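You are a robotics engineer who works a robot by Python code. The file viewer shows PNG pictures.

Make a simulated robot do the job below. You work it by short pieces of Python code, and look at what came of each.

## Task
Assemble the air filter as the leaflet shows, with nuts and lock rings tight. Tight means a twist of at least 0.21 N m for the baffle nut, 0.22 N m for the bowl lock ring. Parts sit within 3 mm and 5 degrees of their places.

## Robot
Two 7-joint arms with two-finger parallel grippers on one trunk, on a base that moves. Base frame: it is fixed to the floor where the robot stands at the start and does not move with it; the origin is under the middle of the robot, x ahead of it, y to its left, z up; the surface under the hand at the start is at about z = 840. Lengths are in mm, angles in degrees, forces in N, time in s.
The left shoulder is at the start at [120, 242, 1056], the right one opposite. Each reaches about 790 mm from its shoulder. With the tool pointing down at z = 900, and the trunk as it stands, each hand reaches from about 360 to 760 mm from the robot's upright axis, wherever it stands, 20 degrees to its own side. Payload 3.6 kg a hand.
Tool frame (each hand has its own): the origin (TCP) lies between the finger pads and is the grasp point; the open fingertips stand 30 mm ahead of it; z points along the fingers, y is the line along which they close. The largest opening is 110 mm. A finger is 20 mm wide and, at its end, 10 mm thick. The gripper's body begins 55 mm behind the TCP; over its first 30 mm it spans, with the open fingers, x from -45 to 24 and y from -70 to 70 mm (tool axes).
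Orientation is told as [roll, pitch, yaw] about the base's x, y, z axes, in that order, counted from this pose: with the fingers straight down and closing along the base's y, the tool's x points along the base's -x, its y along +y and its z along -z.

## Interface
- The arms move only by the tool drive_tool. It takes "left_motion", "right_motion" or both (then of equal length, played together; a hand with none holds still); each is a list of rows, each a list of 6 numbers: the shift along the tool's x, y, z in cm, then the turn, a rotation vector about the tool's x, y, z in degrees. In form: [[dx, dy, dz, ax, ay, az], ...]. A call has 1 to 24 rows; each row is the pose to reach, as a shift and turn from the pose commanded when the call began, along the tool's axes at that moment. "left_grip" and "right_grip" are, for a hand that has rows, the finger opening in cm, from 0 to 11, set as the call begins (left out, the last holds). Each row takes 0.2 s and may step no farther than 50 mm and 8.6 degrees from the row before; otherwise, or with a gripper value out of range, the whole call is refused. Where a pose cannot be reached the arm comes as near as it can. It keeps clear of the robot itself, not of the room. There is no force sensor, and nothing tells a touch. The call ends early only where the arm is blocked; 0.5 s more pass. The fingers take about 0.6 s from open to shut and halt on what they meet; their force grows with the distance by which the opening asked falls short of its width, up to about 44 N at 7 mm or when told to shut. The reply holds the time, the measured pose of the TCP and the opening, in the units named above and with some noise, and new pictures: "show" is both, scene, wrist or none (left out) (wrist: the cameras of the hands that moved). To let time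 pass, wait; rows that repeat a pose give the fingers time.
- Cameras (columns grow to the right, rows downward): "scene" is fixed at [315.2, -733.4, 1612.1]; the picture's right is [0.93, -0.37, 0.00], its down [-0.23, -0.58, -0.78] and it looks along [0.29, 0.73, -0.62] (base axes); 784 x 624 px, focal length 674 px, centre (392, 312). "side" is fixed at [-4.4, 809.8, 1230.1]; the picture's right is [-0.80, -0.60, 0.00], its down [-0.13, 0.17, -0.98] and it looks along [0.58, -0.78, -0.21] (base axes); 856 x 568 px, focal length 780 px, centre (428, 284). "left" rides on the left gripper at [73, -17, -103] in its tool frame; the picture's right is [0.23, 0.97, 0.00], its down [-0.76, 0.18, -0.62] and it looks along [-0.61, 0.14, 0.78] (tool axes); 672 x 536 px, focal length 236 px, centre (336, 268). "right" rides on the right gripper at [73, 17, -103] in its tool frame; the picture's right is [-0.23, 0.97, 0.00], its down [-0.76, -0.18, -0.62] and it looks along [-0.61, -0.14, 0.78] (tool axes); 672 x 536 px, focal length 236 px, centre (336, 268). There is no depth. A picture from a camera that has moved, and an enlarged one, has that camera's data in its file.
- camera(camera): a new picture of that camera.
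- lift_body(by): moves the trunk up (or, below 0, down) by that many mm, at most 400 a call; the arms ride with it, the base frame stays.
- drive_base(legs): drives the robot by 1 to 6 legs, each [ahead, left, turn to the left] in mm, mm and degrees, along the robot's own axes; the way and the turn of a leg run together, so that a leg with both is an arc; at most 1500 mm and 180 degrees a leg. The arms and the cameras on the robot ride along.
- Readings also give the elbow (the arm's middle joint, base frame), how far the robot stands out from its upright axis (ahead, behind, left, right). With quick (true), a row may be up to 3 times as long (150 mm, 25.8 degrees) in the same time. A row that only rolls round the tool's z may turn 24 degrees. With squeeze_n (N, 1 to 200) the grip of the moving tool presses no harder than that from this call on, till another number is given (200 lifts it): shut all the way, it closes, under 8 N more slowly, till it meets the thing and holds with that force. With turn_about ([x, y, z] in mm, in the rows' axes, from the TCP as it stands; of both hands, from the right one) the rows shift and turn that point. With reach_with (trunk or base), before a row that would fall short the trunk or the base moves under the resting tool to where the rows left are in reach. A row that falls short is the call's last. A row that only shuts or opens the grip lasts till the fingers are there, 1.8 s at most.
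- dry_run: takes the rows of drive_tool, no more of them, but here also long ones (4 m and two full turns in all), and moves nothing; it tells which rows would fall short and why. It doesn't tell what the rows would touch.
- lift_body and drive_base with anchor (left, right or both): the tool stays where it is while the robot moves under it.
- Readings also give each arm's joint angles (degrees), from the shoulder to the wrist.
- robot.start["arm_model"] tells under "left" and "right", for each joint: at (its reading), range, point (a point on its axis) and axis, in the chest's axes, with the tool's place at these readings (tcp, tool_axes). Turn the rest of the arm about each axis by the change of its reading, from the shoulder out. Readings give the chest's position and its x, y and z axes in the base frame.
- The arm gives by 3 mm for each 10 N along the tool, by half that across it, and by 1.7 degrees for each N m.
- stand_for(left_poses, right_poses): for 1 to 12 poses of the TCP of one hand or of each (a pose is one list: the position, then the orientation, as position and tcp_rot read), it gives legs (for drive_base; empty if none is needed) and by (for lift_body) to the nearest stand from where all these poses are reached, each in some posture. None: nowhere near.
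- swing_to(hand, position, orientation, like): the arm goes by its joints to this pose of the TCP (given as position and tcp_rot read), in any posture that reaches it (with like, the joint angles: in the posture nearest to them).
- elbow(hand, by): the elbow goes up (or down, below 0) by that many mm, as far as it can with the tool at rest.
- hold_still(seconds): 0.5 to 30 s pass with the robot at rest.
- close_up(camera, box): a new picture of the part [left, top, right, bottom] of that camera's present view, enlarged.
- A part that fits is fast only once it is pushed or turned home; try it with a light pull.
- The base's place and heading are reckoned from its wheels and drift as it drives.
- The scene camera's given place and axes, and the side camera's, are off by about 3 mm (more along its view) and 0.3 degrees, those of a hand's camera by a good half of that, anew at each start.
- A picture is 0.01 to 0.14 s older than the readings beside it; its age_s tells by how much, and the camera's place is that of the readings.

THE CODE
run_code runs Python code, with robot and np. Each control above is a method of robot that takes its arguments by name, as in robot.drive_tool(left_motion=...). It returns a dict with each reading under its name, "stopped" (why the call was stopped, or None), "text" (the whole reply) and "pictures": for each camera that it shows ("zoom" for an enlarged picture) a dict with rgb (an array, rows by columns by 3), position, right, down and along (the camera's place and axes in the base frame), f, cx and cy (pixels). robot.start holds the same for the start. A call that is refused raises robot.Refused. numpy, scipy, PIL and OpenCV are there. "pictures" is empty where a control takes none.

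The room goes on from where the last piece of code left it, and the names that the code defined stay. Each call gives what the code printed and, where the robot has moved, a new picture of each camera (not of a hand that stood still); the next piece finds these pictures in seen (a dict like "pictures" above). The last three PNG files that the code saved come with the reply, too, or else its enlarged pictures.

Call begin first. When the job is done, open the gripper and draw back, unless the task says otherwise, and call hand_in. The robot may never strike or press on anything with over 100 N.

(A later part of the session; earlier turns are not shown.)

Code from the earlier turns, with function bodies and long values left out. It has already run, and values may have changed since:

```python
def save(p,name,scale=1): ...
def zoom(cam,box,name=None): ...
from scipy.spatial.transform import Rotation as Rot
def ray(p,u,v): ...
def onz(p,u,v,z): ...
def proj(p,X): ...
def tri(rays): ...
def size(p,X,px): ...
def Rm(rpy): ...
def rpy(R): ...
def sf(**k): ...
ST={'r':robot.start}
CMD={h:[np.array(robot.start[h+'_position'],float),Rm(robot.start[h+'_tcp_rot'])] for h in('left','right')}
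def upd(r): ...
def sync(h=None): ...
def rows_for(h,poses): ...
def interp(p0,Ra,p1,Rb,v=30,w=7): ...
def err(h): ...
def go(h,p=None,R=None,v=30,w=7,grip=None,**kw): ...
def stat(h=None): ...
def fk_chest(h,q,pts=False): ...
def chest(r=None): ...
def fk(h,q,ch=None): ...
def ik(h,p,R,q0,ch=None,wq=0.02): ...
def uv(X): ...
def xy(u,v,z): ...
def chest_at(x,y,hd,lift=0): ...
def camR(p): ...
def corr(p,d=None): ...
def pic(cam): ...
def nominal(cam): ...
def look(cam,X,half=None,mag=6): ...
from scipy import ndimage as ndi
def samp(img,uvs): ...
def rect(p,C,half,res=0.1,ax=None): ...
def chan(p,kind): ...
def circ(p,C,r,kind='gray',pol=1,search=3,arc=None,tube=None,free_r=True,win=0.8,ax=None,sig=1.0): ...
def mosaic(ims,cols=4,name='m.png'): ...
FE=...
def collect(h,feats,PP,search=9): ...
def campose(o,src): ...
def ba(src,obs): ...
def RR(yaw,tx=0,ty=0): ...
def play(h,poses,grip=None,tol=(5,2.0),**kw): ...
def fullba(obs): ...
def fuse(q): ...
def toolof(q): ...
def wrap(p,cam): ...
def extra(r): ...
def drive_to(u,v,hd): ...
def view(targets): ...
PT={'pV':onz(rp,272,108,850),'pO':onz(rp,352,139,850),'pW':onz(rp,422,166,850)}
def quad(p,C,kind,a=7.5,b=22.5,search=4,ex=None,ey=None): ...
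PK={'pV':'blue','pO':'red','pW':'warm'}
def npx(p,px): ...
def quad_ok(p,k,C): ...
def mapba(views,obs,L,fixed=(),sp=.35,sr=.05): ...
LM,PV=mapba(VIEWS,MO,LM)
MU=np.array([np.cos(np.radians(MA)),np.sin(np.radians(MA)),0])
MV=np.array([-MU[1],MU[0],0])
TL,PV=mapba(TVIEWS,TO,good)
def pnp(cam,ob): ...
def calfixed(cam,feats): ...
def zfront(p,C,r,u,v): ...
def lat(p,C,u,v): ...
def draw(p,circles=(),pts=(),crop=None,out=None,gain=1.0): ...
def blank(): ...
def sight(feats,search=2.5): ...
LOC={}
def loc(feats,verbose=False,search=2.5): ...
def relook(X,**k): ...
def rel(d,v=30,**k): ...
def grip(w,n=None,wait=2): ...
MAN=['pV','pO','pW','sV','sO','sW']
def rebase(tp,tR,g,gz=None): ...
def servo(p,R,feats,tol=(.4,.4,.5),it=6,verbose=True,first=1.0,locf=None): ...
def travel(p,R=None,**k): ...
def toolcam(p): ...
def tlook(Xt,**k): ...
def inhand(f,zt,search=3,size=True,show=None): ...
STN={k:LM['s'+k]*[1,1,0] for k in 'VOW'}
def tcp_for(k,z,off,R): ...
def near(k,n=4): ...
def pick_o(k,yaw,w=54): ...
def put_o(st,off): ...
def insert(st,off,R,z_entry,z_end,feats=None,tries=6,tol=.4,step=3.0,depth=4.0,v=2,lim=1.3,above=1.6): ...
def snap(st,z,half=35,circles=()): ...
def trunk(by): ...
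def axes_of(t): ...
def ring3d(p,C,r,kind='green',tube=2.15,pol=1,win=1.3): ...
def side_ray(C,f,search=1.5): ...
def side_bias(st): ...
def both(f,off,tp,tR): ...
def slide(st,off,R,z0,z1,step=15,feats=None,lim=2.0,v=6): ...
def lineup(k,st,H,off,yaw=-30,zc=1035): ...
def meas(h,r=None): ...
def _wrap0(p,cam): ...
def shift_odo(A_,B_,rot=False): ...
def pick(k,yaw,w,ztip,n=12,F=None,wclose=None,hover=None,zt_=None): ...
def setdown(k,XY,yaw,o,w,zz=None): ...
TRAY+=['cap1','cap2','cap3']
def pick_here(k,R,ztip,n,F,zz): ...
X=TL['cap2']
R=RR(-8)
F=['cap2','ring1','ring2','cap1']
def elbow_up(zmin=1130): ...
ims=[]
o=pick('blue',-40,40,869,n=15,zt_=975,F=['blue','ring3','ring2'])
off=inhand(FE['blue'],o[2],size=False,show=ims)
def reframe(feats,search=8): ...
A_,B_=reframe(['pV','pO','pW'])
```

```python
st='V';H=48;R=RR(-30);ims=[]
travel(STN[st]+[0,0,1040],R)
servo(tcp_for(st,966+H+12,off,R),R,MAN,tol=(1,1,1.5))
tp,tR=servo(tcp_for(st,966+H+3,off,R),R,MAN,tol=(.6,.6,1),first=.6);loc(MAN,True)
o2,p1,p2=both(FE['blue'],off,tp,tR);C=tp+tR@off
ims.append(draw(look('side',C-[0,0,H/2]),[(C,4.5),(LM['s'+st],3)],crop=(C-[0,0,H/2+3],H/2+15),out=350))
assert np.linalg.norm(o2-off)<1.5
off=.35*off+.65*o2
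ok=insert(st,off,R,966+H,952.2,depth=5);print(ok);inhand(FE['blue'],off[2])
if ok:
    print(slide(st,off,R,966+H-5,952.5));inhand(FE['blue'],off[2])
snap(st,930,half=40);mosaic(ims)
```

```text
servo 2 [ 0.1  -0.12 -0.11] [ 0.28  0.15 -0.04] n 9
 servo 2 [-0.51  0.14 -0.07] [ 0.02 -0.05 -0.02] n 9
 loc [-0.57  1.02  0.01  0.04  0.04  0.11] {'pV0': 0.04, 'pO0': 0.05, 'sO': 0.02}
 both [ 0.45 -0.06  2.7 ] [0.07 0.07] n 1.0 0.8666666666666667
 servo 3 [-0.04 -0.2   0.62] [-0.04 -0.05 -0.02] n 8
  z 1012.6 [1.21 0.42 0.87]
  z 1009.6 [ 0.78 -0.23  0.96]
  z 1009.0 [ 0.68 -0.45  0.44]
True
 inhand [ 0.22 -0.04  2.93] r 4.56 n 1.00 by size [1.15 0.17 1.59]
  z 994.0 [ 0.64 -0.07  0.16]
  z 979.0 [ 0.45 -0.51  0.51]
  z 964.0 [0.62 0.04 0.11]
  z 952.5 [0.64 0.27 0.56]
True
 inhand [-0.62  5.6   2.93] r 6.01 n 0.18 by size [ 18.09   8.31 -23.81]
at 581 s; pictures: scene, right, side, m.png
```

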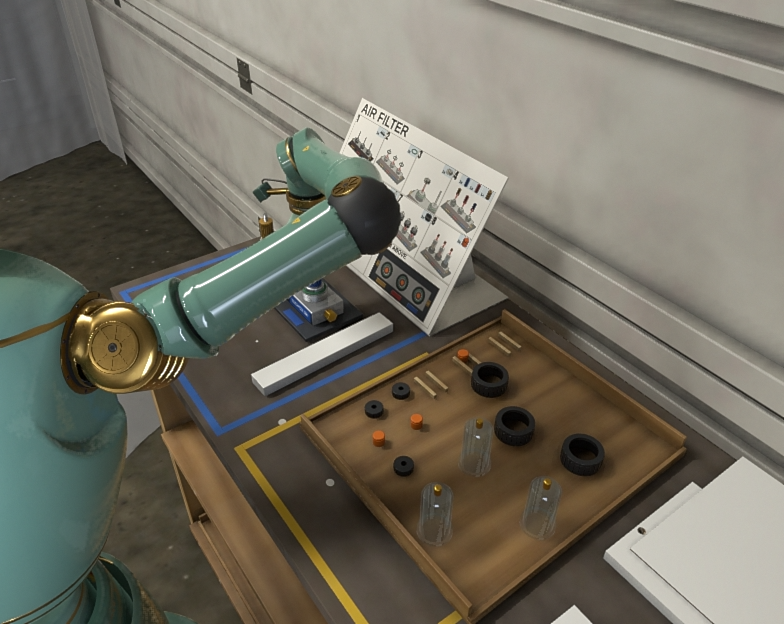

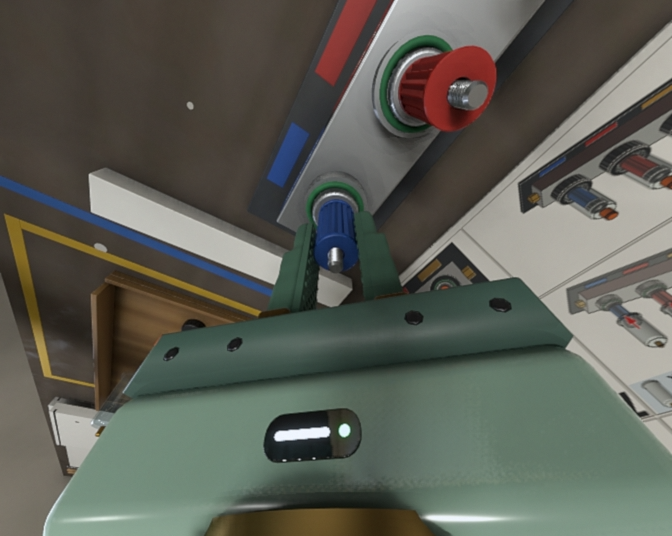

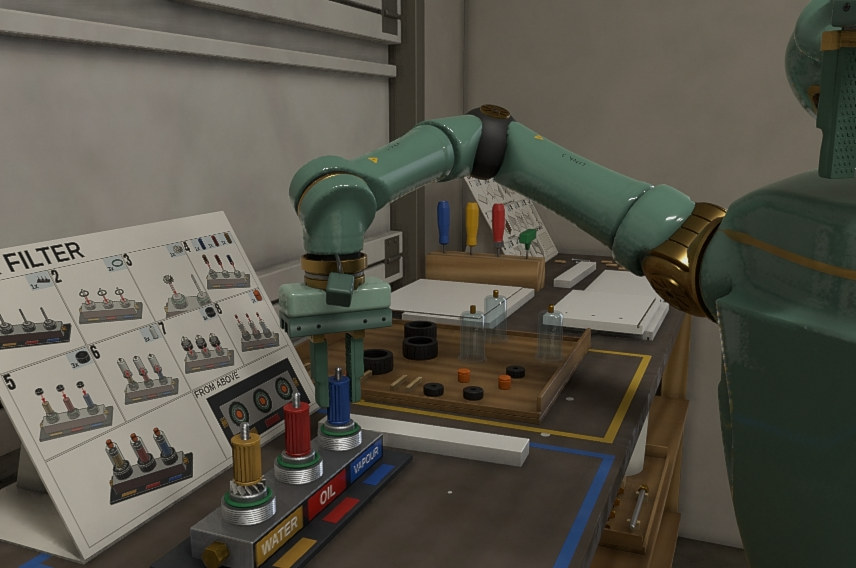

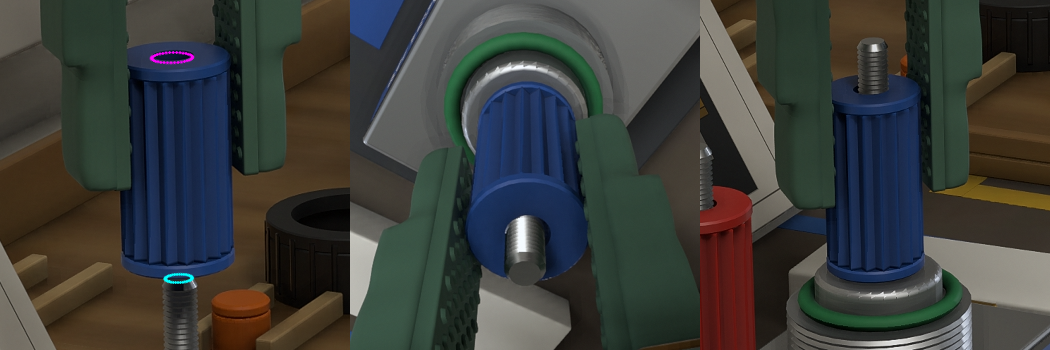

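```python
grip(40,12,wait=3);rel([0,0,15],v=8);travel([*CMD['right'][0][:2],1030])
ZT=1010
travel([600,-30,1020],RR(-45))
ims=[];o=pick('nut1',-45,41,849.5,n=20);off=inhand(FE['nut1'],o[2],size=False,show=ims);stat('right');loc(TRAY,True)
st='W';H=12
R,o2=lineup('nut1',st,H,off,zc=1020);mosaic(ims);stat('right')
```

```text
servo 2 [0.48 0.96 0.23] [ 0.11 -0.   -0.18] n 4
 servo 1 [0.07 0.47 0.5 ] [ 0.15 -0.   -0.17] n 3
w 26.6 part in tool [ 0.36  0.83 19.05]
 inhand [-0.05  0.06 19.05] r 4.32 n 0.81 by size [ 0.31  0.14 18.45]
right [611.6, -36.0, 1010.4] [0.1, 0.0, -44.7] w 26.6 q [-62.9, 73.1, 105.6, 114.4, -148.9, 156.5, -134.0] err [-0.04  0.01  0.16] [ 0.07 -0.03  0.01]
 loc [-0.02  0.78  0.82  0.03  0.    0.03] {'nut2': 0.05, 'nut3': 0.05, 'ring1': 0.04, 'cap1': 0.19, 'cap3': 1.03}
 servo 3 [-0.1  -0.37  0.34] [0.12 0.07 0.11] n 12
 servo 5 [-0.13 -0.29 -0.05] [-0.   -0.23 -0.21] n 12
 both [-0.34  0.11 19.48] [0.11 0.11] n 0.8222222222222222 0.9888888888888889
right [508.2, 385.6, 999.7] [-0.1, 0.1, -29.7] w 26.6 q [-57.2, 146.4, 81.9, 71.8, -116.5, 118.5, -92.7] err [-0.69 -1.06 -0.37] [-0.04 -0.    0.01]
at 616 s; pictures: scene, right, side, m.png
```

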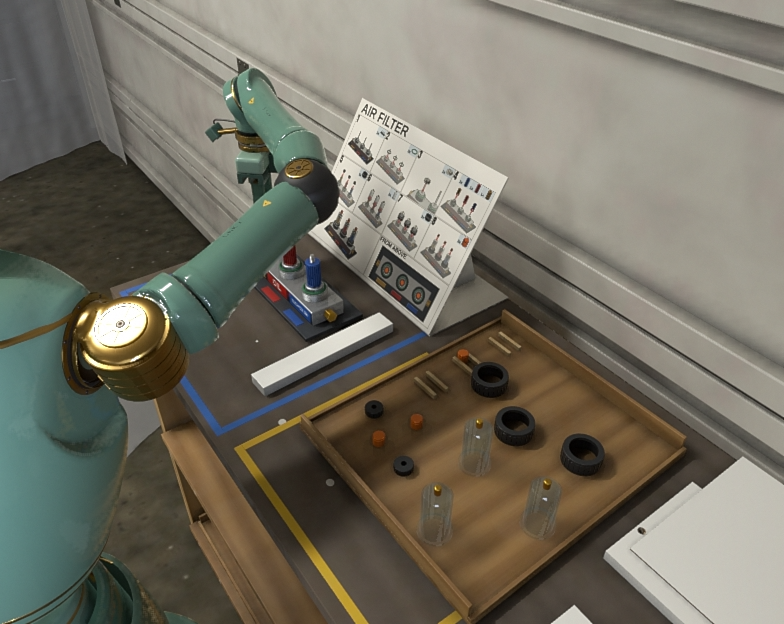

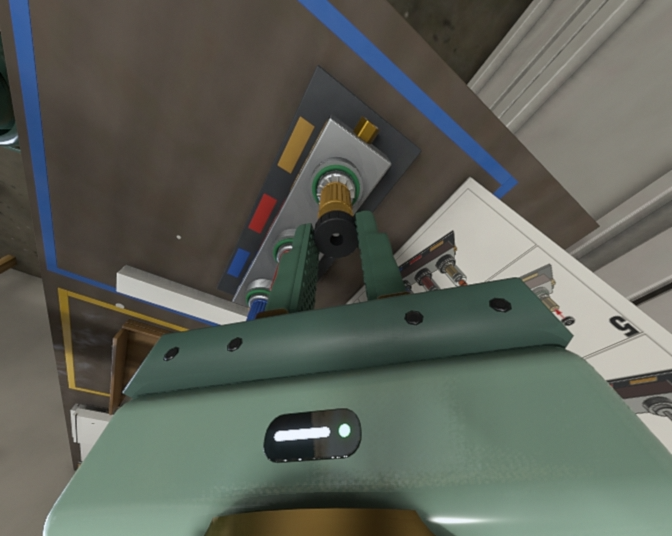

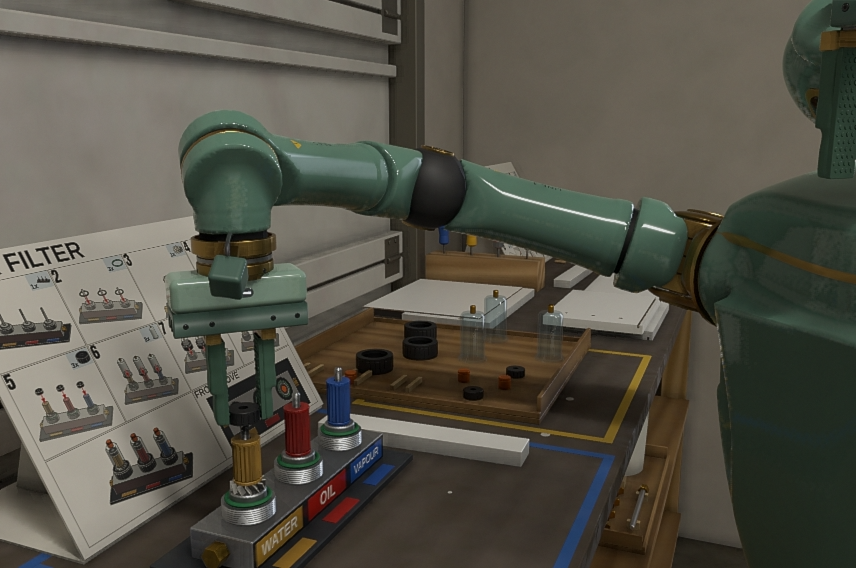

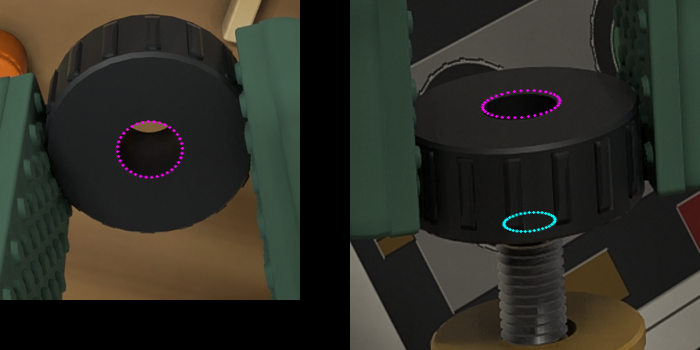

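```python
off=.4*off+.6*o2
servo(tcp_for(st,966+H+1.6,off,R),R,MAN,first=.6,tol=(.35,.35,.8),it=10)
for z in np.arange(977,966,-1.5):
    go('right',tcp_for(st,z,off,R),R,v=2);tp,tR=loc(MAN);e=tp-CMD['right'][0];print(z,e,'nut top',(tp+tR@off)[2])
    if e[2]>1.7: break
inhand(FE['nut1'],off[2]);ims=[];snap(st,966,half=25);mosaic(ims)
```

```text
servo 7 [ 0.03 -0.15 -0.33] [-0.05  0.09  0.11] n 12
977.0 [ 0.2  -0.12  0.48] nut top 977.4840574848749
975.5 [ 0.15 -0.55  0.35] nut top 975.8540602283808
974.0 [-0.63 -0.52  0.22] nut top 974.2168190927499
972.5 [-0.52 -0.7  -0.2 ] nut top 972.3050970333344
971.0 [ 0.07 -0.3  -0.66] nut top 970.3350096865983
969.5 [ 0.08  0.12 -0.9 ] nut top 968.5985588044962
968.0 [0.08 0.11 0.56] nut top 968.5622597545978
966.5 [-0.01  0.03  2.02] nut top 968.5244810654426
 inhand [-0.18  0.04 19.31] r 4.32 n 0.64 by size [ 0.09  0.1  18.85]
at 631 s; pictures: scene, right, side, m.png
```

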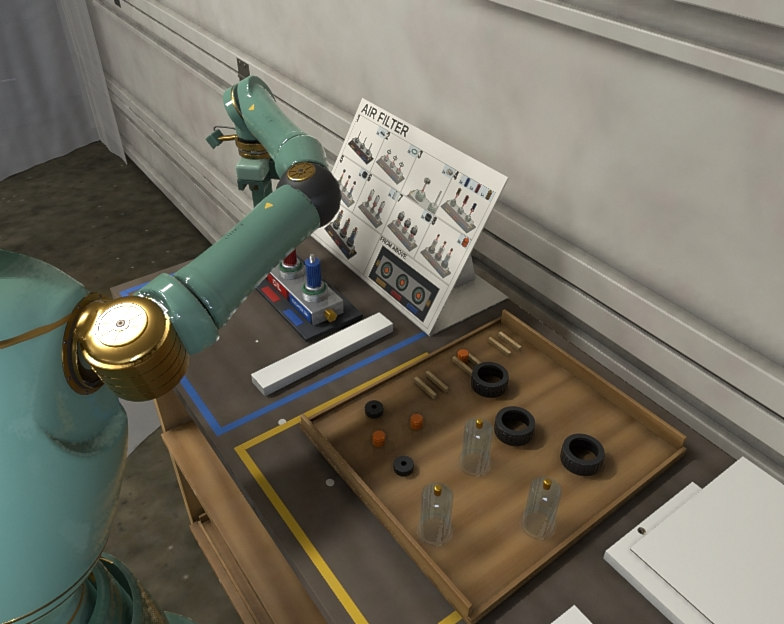

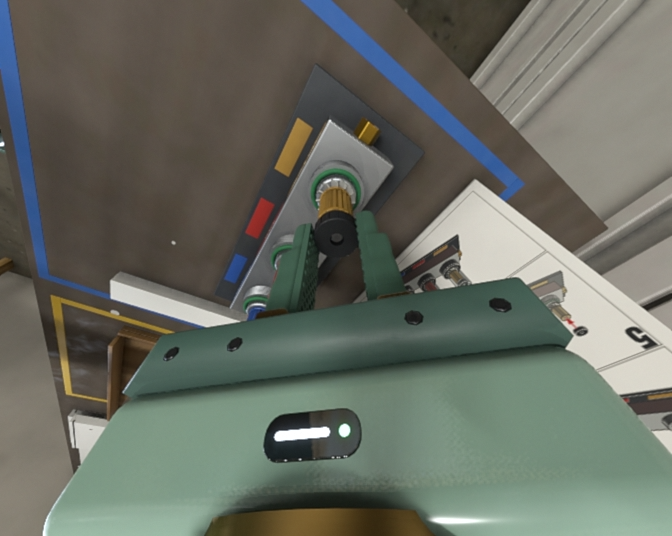

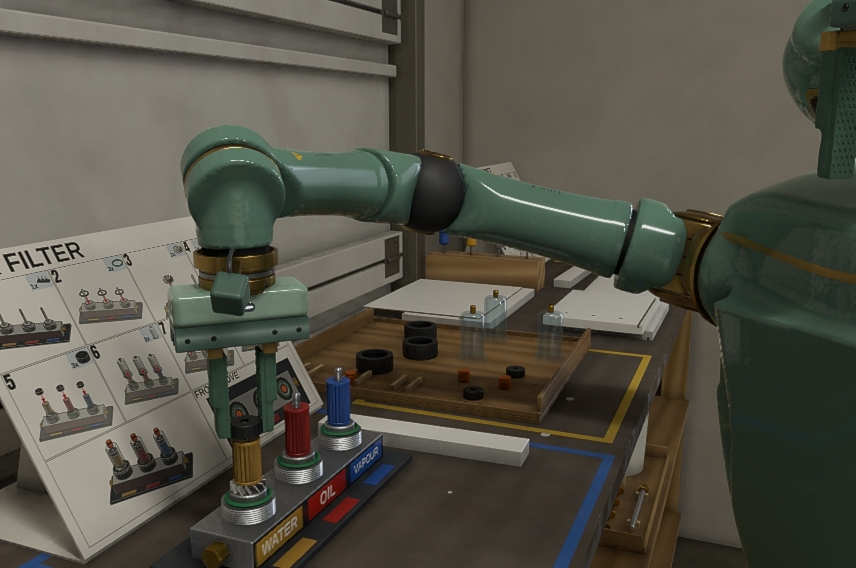

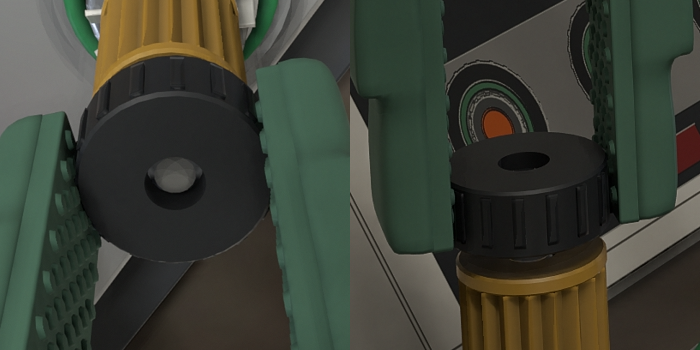

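```python
def yaw_of(R): return rpy(R)[2]
def wrap180(a): return (a+180)%360-180
def ribs(p,C,r,dz,a0=-50,a1=50):
    """brightness round the knurl as seen from the hand (tool frame); returns profile"""
    th=np.radians(np.arange(a0,a1,.25)+13);zs=np.linspace(dz[0],dz[1],8)
    X=np.array(C)+np.stack([r*np.cos(th)[None]+0*zs[:,None],r*np.sin(th)[None]+0*zs[:,None],zs[:,None]+0*th[None]],-1)
    v=samp(chan(p,'log'),proj(p,X)).mean(0);v=ndi.gaussian_filter1d(v,1.5)-ndi.gaussian_filter1d(v,12);return v
YAW={'y':-30.}
def turn_to(st,off,yaw,z,w=8,**k):
    y0=YAW['y'];z0=(CMD['right'][0]+CMD['right'][1]@off)[2];n=max(1,int(np.ceil(abs(yaw-y0)/w)))
    P=[]
    for i in range(1,n+1):
        R=RR(y0+(yaw-y0)*i/n);P.append((tcp_for(st,z0+(z-z0)*i/n,off,R),R))
    play('right',P,**k);YAW['y']=yaw
def state(off,feats=None):
    tp,tR=loc(feats or MAN);cp,cR=CMD['right'];er=Rot.from_matrix(tR@cR.T).as_rotvec(degrees=True)
    print('yaw %.0f top %.2f'%(YAW['y'],(tp+tR@off)[2]),'e',tp-cp,'er',er,'n',LOC['n'],'w',ST['r']['right_gripper_width'],'q7',ST['r']['right_joint angles'][6]);return tp,tR,er
PR=[]
def ribshot(): PR.append(ribs(tlook([0,0,off[2]+4],half=20),off,14.4,(3,9)))
ribshot()
z=966.8
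for yaw in(-60,-120,-180,-240,-280):
    turn_to(st,off,yaw,z);tp,tR,er=state(off);ribshot();z=min(z,(tp+tR@off)[2]-1.5)
    if abs(er[2])>.6: break
import matplotlib;matplotlib.use('Agg');import matplotlib.pyplot as plt
def showribs():
    im=np.clip(128+12*np.repeat(np.array(PR),12,0),0,255).astype(np.uint8);return np.dstack([im]*3)
ims=[showribs()];snap(st,964,half=25);mosaic(ims)
```

```text
yaw -60 top 968.45 e [ 0.18 -0.    1.65] er [0.   0.03 0.13] n 4 w 26.6 q7 -60.3
yaw -120 top 967.85 e [-0.1  -0.25  1.05] er [-0.16  0.15  0.13] n 1 w 26.6 q7 -0.6
yaw -180 top 968.06 e [ 0.15 -0.22  1.71] er [ 0.2   0.2  -0.17] n 2 w 26.6 q7 59.6
yaw -240 top 967.75 e [-0.07 -0.15  1.4 ] er [0.13 0.1  0.19] n 5 w 26.6 q7 119.6
yaw -280 top 967.58 e [-0.11 -0.1   1.34] er [ 0.06  0.06 -0.15] n 6 w 26.6 q7 158.5
Traceback (most recent call last):
  File "code57", line 26, in <module>
    import matplotlib;matplotlib.use('Agg');import matplotlib.pyplot as plt
    ^^^^^^^^^^^^^^^^^
ModuleNotFoundError: No module named 'matplotlib'
at 642 s; pictures: scene, right, side, 2275_zoom.png, 2276_zoom.png, 2277_zoom.png
```

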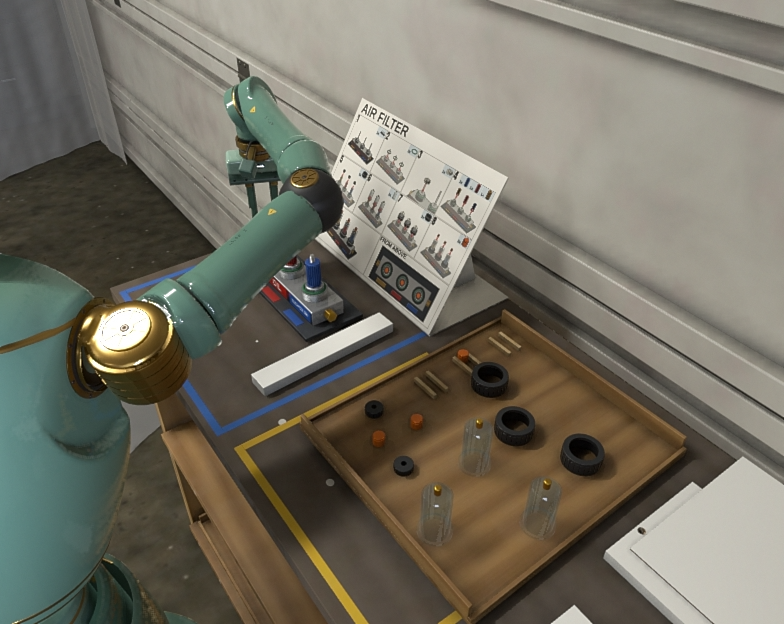

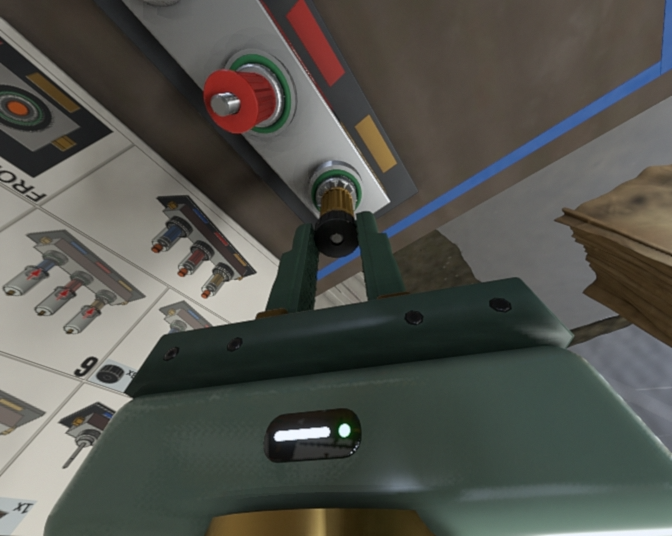

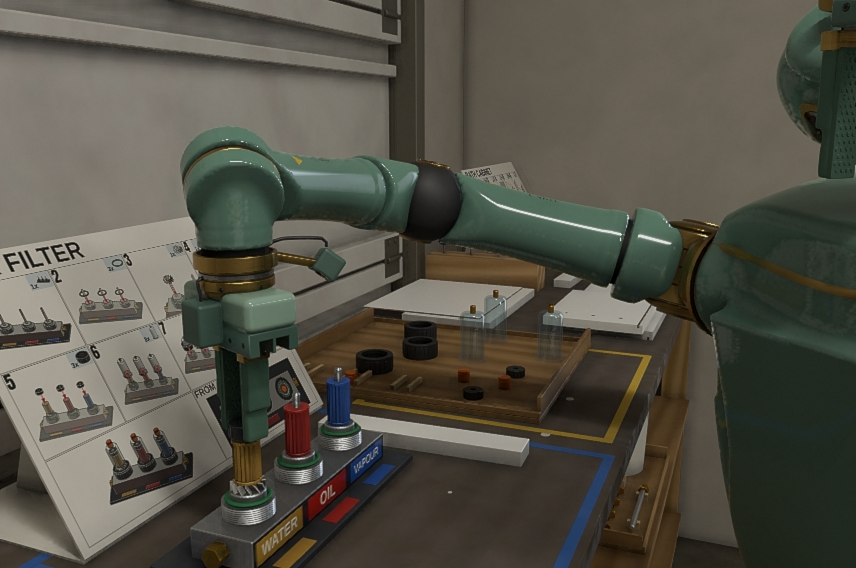

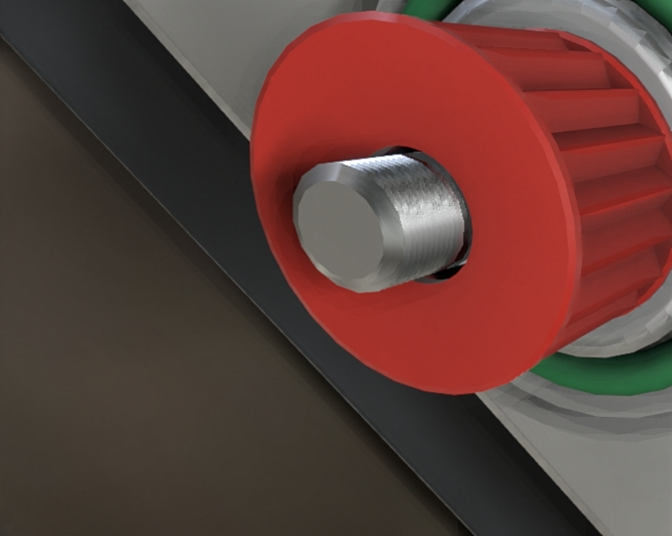

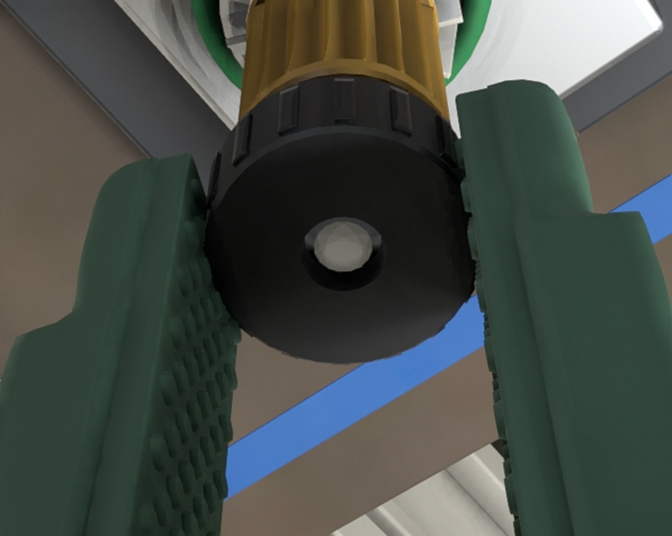

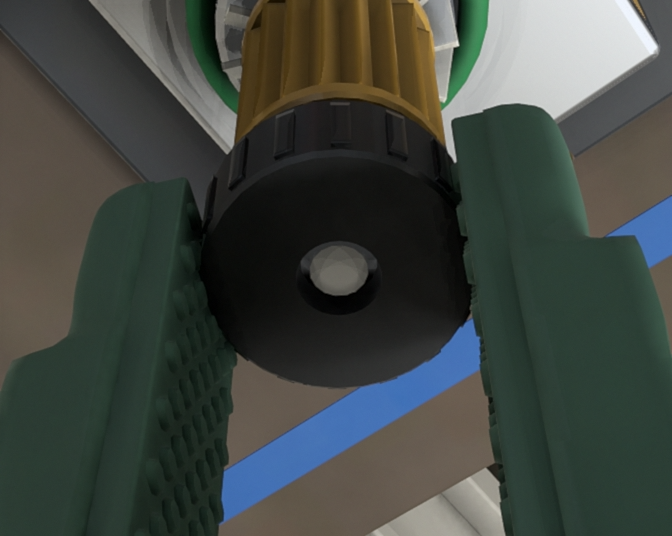

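```python
def showribs():
    im=np.clip(128+12*np.repeat(np.array(PR),10,0),0,255).astype(np.uint8);return np.dstack([im]*3)
def part_top(st,z,f):
    """height of a part's top from the side camera, given that it is on the station's axis"""
    C=STN[st]+[0,0,z];r_,o,p=side_ray(C,f,search=2.5);o_,d=r_;t=((C-o_)[:2]@d[:2])/(d[:2]@d[:2]);P=o_+t*d
    return P[2],float(np.linalg.norm((P-C)[:2])),o['n']
def regrip(st,off,ztop,y0,wopen,n,f=None):
    turn_to(st,off,YAW['y'],ztop);grip(wopen,wait=3)
    turn_to(st,off,-30,ztop,w=20)
    if f is not None:
        h=part_top(st,ztop,f);print(' side: top %.2f lat %.2f n %.2f'%h)
        if h[2]>.6 and h[1]<1 and abs(h[0]-ztop)<1.5: ztop=h[0]
    turn_to(st,off,y0,ztop,w=20)
    servo(tcp_for(st,ztop,off,RR(y0)),RR(y0),MAN,tol=(.5,.5,.6),first=.6,it=4)
    grip(0,n,wait=5);tp,tR=loc(MAN);o=off.copy();o[2]=tp[2]-ztop;return o,ztop
off=np.array([0,0,19.3]);ztop=967.55;PITCH=1.25
for k in range(2):
    off,ztop=regrip(st,np.array([0,0,19.3]),ztop,35,38,20,FE['nut1']);state(off);ribshot()
    for yaw in(-65,-165,-275):
        ztop-=PITCH*(YAW['y']-yaw)/360;turn_to(st,off,yaw,ztop-.3,w=12);state(off);ribshot()
ims=[showribs()];snap(st,962,half=25);mosaic(ims)
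```

```text
side: top 967.65 lat 0.08 n 0.77
 servo 4 [ 0.02  0.22 -0.32] [-0.03  0.04  0.02] n 14
yaw 35 top 967.65 e [ 0.37  0.39 -0.32] er [-0.22  0.11 -0.05] n 14 w 27.1 q7 -154.1
yaw -65 top 967.01 e [ 0.37 -0.56  0.01] er [0.04 0.33 0.1 ] n 5 w 27.1 q7 -55.4
yaw -165 top 966.92 e [-0.15 -0.09  0.26] er [-0.07  0.48 -0.  ] n 2 w 27.1 q7 42.9
yaw -275 top 966.57 e [0.15 0.34 0.29] er [-0.12  0.29  0.  ] n 5 w 27.1 q7 152.3
 side: top 966.58 lat 0.09 n 0.72
 servo 1 [ 0.21  0.23 -0.55] [-0.1  -0.07 -0.01] n 14
yaw 35 top 966.57 e [-0.41 -0.37  0.23] er [0.02 0.01 0.03] n 14 w 27.6 q7 -153.3
yaw -65 top 966.09 e [-0.27  0.41  0.15] er [ 0.28  0.02 -0.2 ] n 5 w 27.6 q7 -54.5
yaw -165 top 965.80 e [0.52 0.07 0.21] er [ 0.06 -0.15 -0.15] n 2 w 27.6 q7 43.7
yaw -275 top 965.26 e [ 0.   -0.59  0.06] er [-0.03  0.09  0.08] n 6 w 27.6 q7 153.4
at 686 s; pictures: scene, right, side, m.png
```

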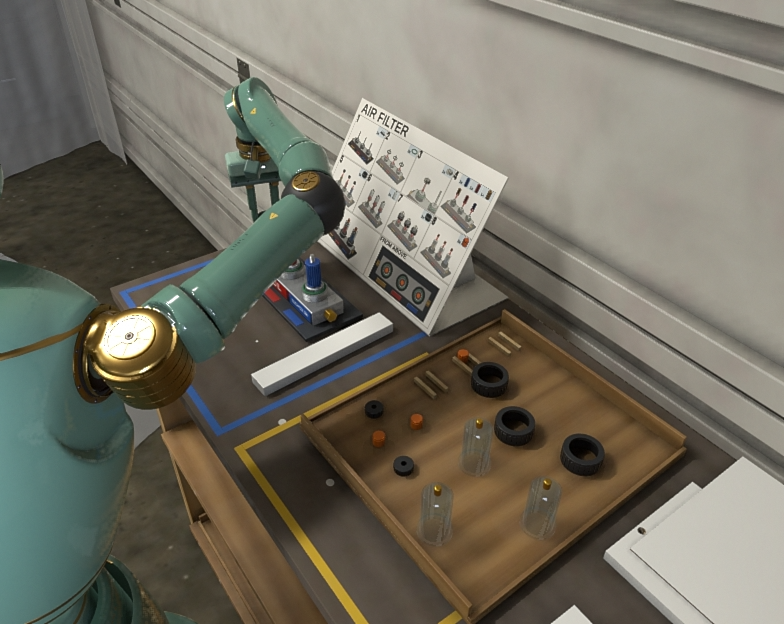

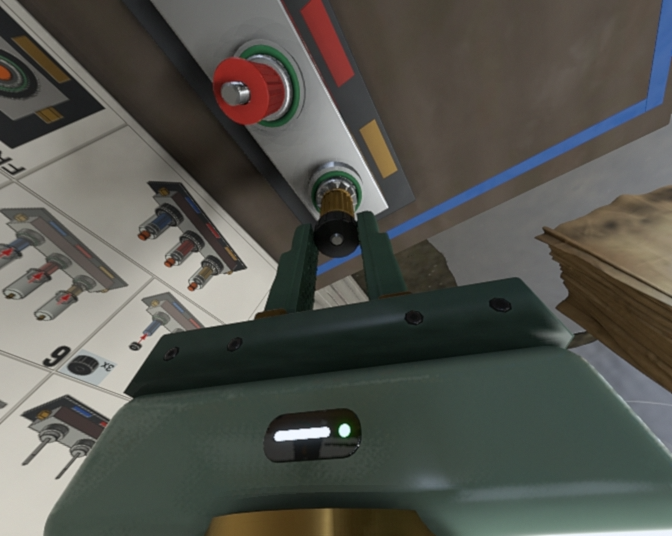

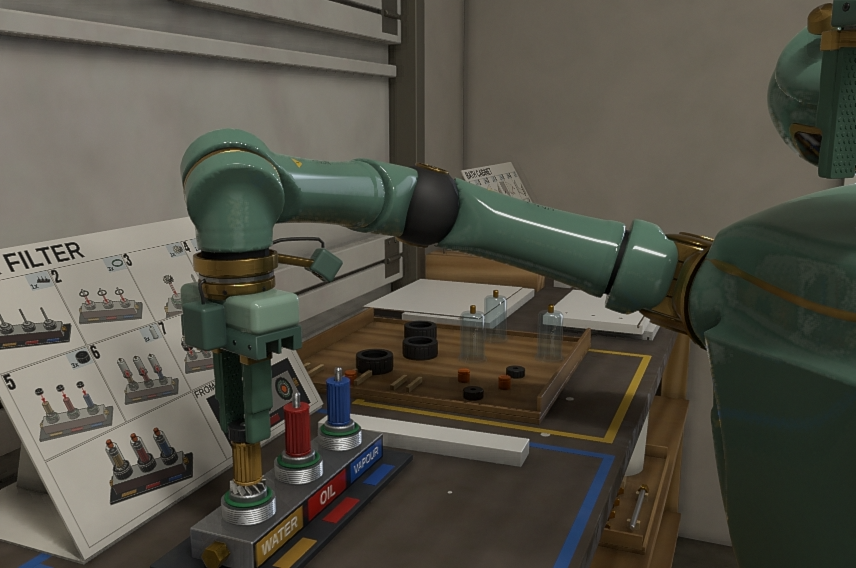

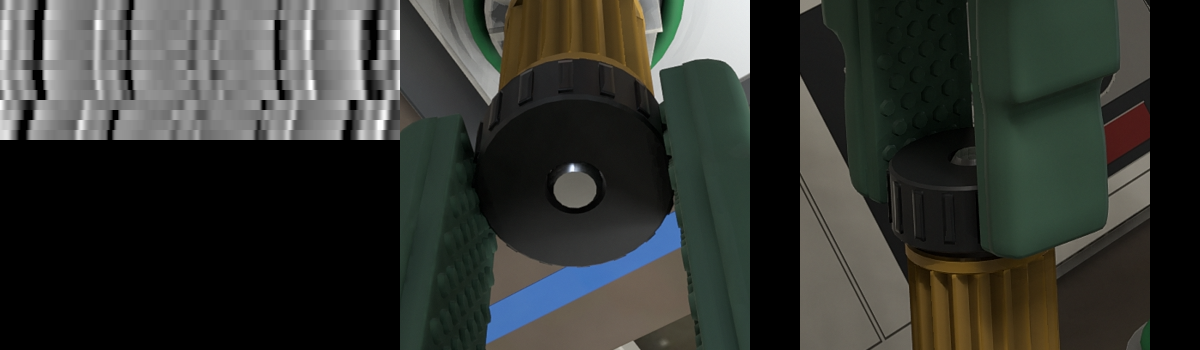

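```python
def slip(a,b,m=44):
    c=[np.dot(a[m:-m],b[m+s:len(b)-m+s]) for s in range(-m,m)];return (np.argmax(c)-m)*.25
PR=[]
off,ztop=regrip(st,np.array([0,0,19.3]),965.5,35,38,20,FE['nut1']);state(off);ribshot()
for yaw in(-65,-120,-160,-200,-240,-275):
    ztop-=PITCH*(YAW['y']-yaw)/360;turn_to(st,off,yaw,ztop-.3,w=10);tp,tR,er=state(off);ribshot();s_=slip(PR[-2],PR[-1]);print('   slip',s_)
    if er[2]>.55 or abs(s_)>2: break
ims=[showribs()];snap(st,962,half=25);mosaic(ims)
```

```text
side: top 965.63 lat 3.84 n 0.37
 servo 3 [ 0.07 -0.23 -0.34] [ 0.07 -0.06  0.02] n 14
yaw 35 top 965.49 e [-0.26 -0.32  0.21] er [-0.1  -0.13  0.06] n 14 w 26.5 q7 -153.5
yaw -65 top 965.09 e [-0.12  0.32  0.24] er [-0.12  0.08  0.13] n 5 w 26.5 q7 -54.5
   slip 0.25
yaw -120 top 965.46 e [0.5  0.57 0.79] er [-0.    0.16  0.2 ] n 1 w 26.5 q7 -0.1
   slip 0.25
yaw -160 top 964.78 e [0.36 0.1  0.26] er [ 0.04 -0.06  0.11] n 3 w 26.5 q7 39.6
   slip 0.25
yaw -200 top 964.74 e [ 0.38 -0.16  0.35] er [ 0.06 -0.12  0.14] n 2 w 26.5 q7 79.4
   slip 0.0
yaw -240 top 964.45 e [ 0.19 -0.25  0.2 ] er [-0.12 -0.02  0.14] n 5 w 26.5 q7 119.2
   slip 0.0
yaw -275 top 964.49 e [-0.11 -0.33  0.37] er [-0.15 -0.25  0.3 ] n 6 w 26.5 q7 151.2
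   slip 0.0
at 710 s; pictures: scene, side, m.png
```

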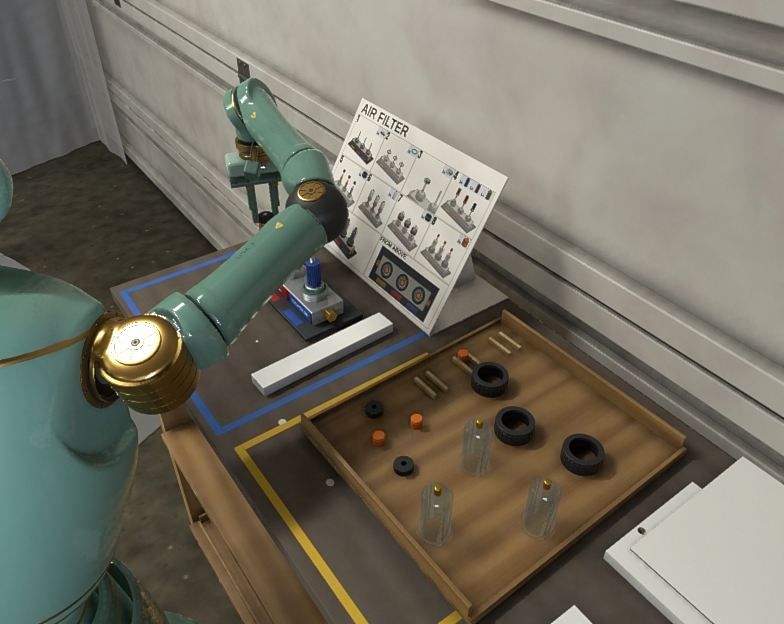

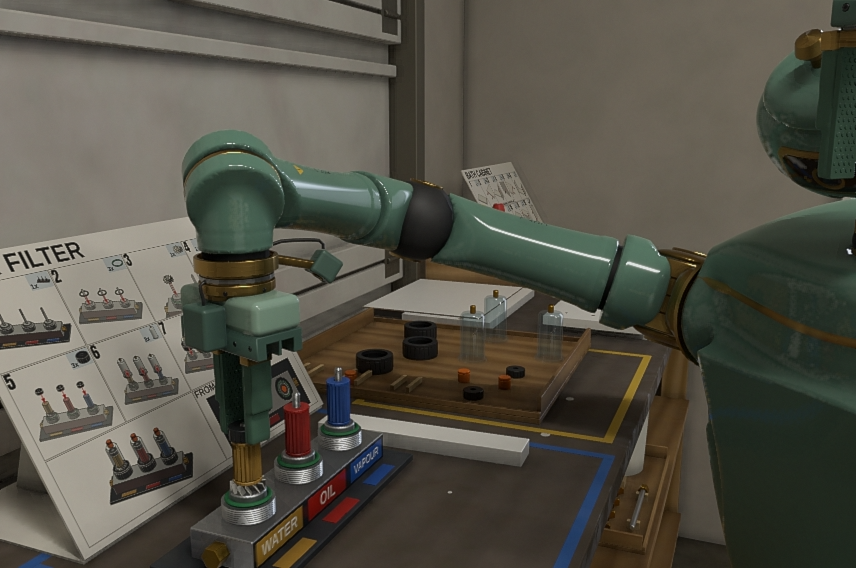

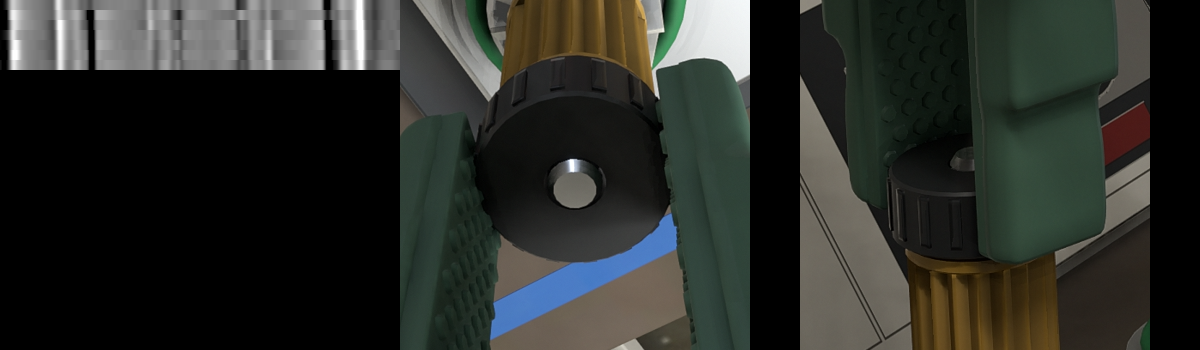

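```python
PR=[]
off,ztop=regrip(st,np.array([0,0,19.3]),964.45,35,38,20,None);state(off);ribshot();stat()
tot=0
for yaw in range(25,-140,-10):
    ztop-=PITCH*(YAW['y']-yaw)/360;turn_to(st,off,yaw,ztop-.2,w=5);tp,tR,er=state(off);ribshot();s_=slip(PR[-2],PR[-1]);tot+=s_;print('   slip',s_)
    if er[2]>1.0 or abs(tot)>8: break
ims=[showribs()];snap(st,962,half=25);mosaic(ims)
```

```text
servo 0 [-0.12 -0.04 -0.14] [-0.2   0.04  0.01] n 14
yaw 35 top 964.45 e [0.28 0.12 0.06] er [ 0.    0.08 -0.02] n 14 w 27.6 q7 -153.1
left [24.3, 315.3, 1223.6] [-0.1, 0.4, 59.9] w 109.9 q [167.9, 34.3, -84.1, 98.7, -94.4, 153.7, -162.8] err [-0.7 -0.4 -0.2] [-0.14 -0.04  0.  ]
right [508.4, 386.7, 983.3] [0.1, -0.1, 35.1] w 27.6 q [-39.2, 147.8, 61.4, 75.8, -95.2, 106.7, -153.1] err [-0.56  0.16 -0.54] [ 0.02  0.   -0.06]
base [-8.9, -30.4, 59.5] chest [48.7, 67.4, 1038.2] [0.4789, 0.8207, -0.3117] trunk [-151.0, 612.0] out [669.0, 314.0, 459.0, 464.0]
yaw 25 top 964.43 e [0.42 0.07 0.21] er [0.14 0.02 0.43] n 15 w 27.6 q7 -143.4
   slip 0.0
yaw 15 top 964.37 e [0.4  0.01 0.19] er [ 0.14 -0.01  0.35] n 15 w 27.6 q7 -133.3
   slip 0.0
yaw 5 top 964.33 e [ 0.41 -0.06  0.19] er [ 0.14 -0.09  0.28] n 14 w 27.6 q7 -123.1
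   slip 0.0
yaw -5 top 964.30 e [ 0.35 -0.07  0.19] er [ 0.02 -0.19  0.04] n 14 w 27.6 q7 -113.0
   slip 0.0
yaw -15 top 964.20 e [ 0.3  -0.09  0.12] er [-0.06 -0.26  0.32] n 13 w 27.6 q7 -103.3
   slip 0.0
yaw -25 top 964.11 e [ 0.3  -0.15  0.07] er [-0.1  -0.27  0.18] n 13 w 27.6 q7 -93.2
   slip 0.0
yaw -35 top 964.08 e [ 0.26 -0.25  0.08] er [-0.13 -0.27  0.26] n 13 w 27.6 q7 -83.2
   slip 0.25
yaw -45 top 964.11 e [ 0.12 -0.19  0.14] er [-0.23 -0.32  0.08] n 9 w 27.6 q7 -73.2
   slip 0.0
yaw -55 top 963.83 e [ 0.21 -0.41 -0.11] er [-0.2  -0.14 -0.05] n 5 w 27.6 q7 -63.2
   slip 0.0
yaw -65 top 963.82 e [ 0.14 -0.38 -0.09] er [-0.27 -0.12  0.33] n 5 w 27.6 q7 -53.5
   slip 0.0
yaw -75 top 963.72 e [ 0.07 -0.45 -0.15] er [-0.29 -0.08  0.3 ] n 5 w 27.6 q7 -43.6
   slip 0.0
yaw -85 top 963.43 e [-0.   -0.58 -0.4 ] er [-0.24 -0.02  0.18] n 1 w 27.6 q7 -33.4
   slip 0.0
yaw -95 top 964.01 e [ 0.02 -0.25  0.21] er [-0.09  0.05  0.19] n 1 w 27.6 q7 -23.3
   slip 0.0
yaw -105 top 963.56 e [-0.18 -0.42 -0.2 ] er [-0.25 -0.07  0.37] n 1 w 27.6 q7 -13.6
   slip 0.0
yaw -115 top 963.03 e [-0.37 -0.61 -0.7 ] er [-0.21  0.17  0.14] n 1 w 27.6 q7 -3.4
   slip 0.0
yaw -125 top 963.34 e [-0.33 -0.34 -0.35] er [-0.24  0.09  0.31] n 1 w 27.6 q7 6.3
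   slip 0.0
yaw -135 top 963.87 e [-0.03 -0.08  0.21] er [-0.18  0.21  0.16] n 1 w 27.6 q7 16.5
   slip 0.0
at 741 s; pictures: scene, right, side, m.png
```

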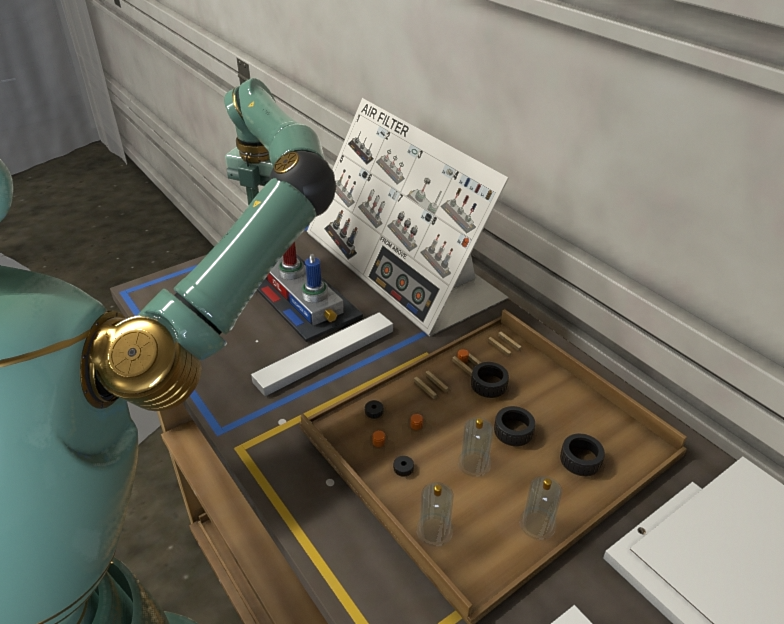

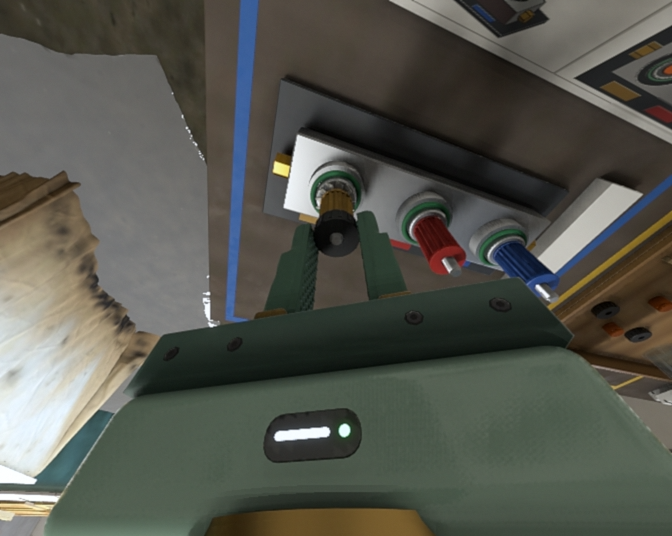

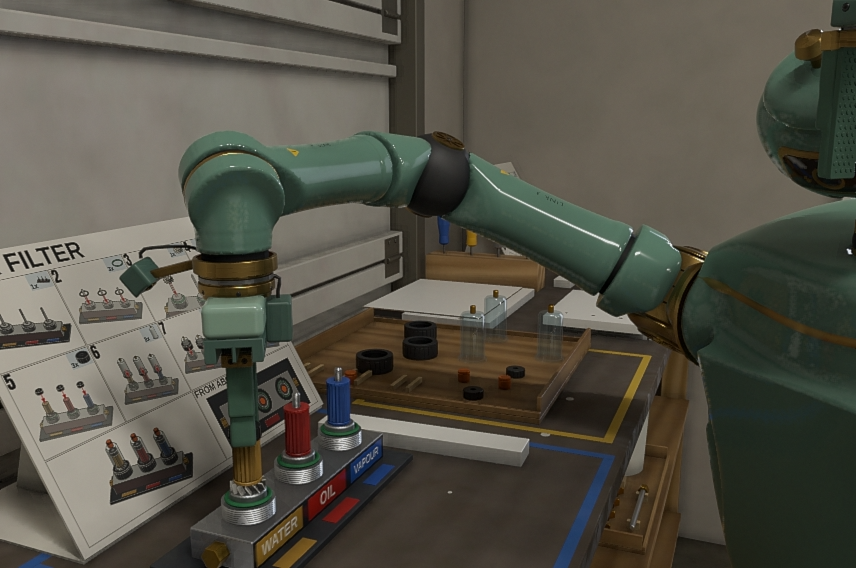

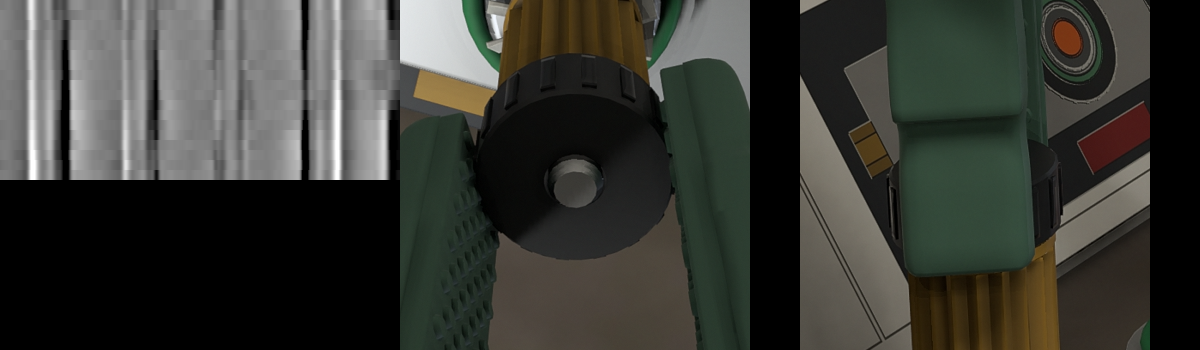

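```python
def creep(st,off,ztop,y1,pitch,step=10,lag=1.0,maxslip=6,shot=None):
    shot=shot or ribshot;tot=0;log=[]
    while YAW['y']>y1+.1:
        yaw=max(y1,YAW['y']-step);ztop-=pitch*(YAW['y']-yaw)/360;turn_to(st,off,yaw,ztop-.2,w=5)
        tp,tR=loc(MAN);er=Rot.from_matrix(tR@CMD['right'][1].T).as_rotvec(degrees=True);shot();s_=slip(PR[-2],PR[-1]);tot+=s_
        log.append('%d: z%.1f lag%.2f s%.1f'%(yaw,(tp+tR@off)[2],er[2],s_))
        if er[2]>lag or abs(tot)>maxslip: print(' | '.join(log));return ztop,True
    print(' | '.join(log));return ztop,False
ztop,hit=creep(st,off,ztop,-280,PITCH);print(hit);stat('right')
ims=[showribs()];snap(st,960,half=25);mosaic(ims)
```

```text
-145: z963.9 lag0.39 s-0.2 | -155: z963.9 lag0.31 s0.0 | -165: z963.8 lag0.16 s0.0 | -175: z963.9 lag0.37 s0.0 | -185: z963.8 lag0.02 s-0.2 | -195: z963.9 lag0.14 s-0.5 | -205: z963.9 lag0.30 s-1.0 | -215: z963.9 lag0.26 s-4.5
True
right [508.9, 385.4, 984.1] [0.0, 0.1, 145.3] w 27.5 q [-39.7, 147.5, 62.4, 76.0, -96.4, 107.5, 96.6] err [ 0.01 -1.12  1.27] [-0.06 -0.08  0.13]
at 751 s; pictures: scene, right, side, m.png
```

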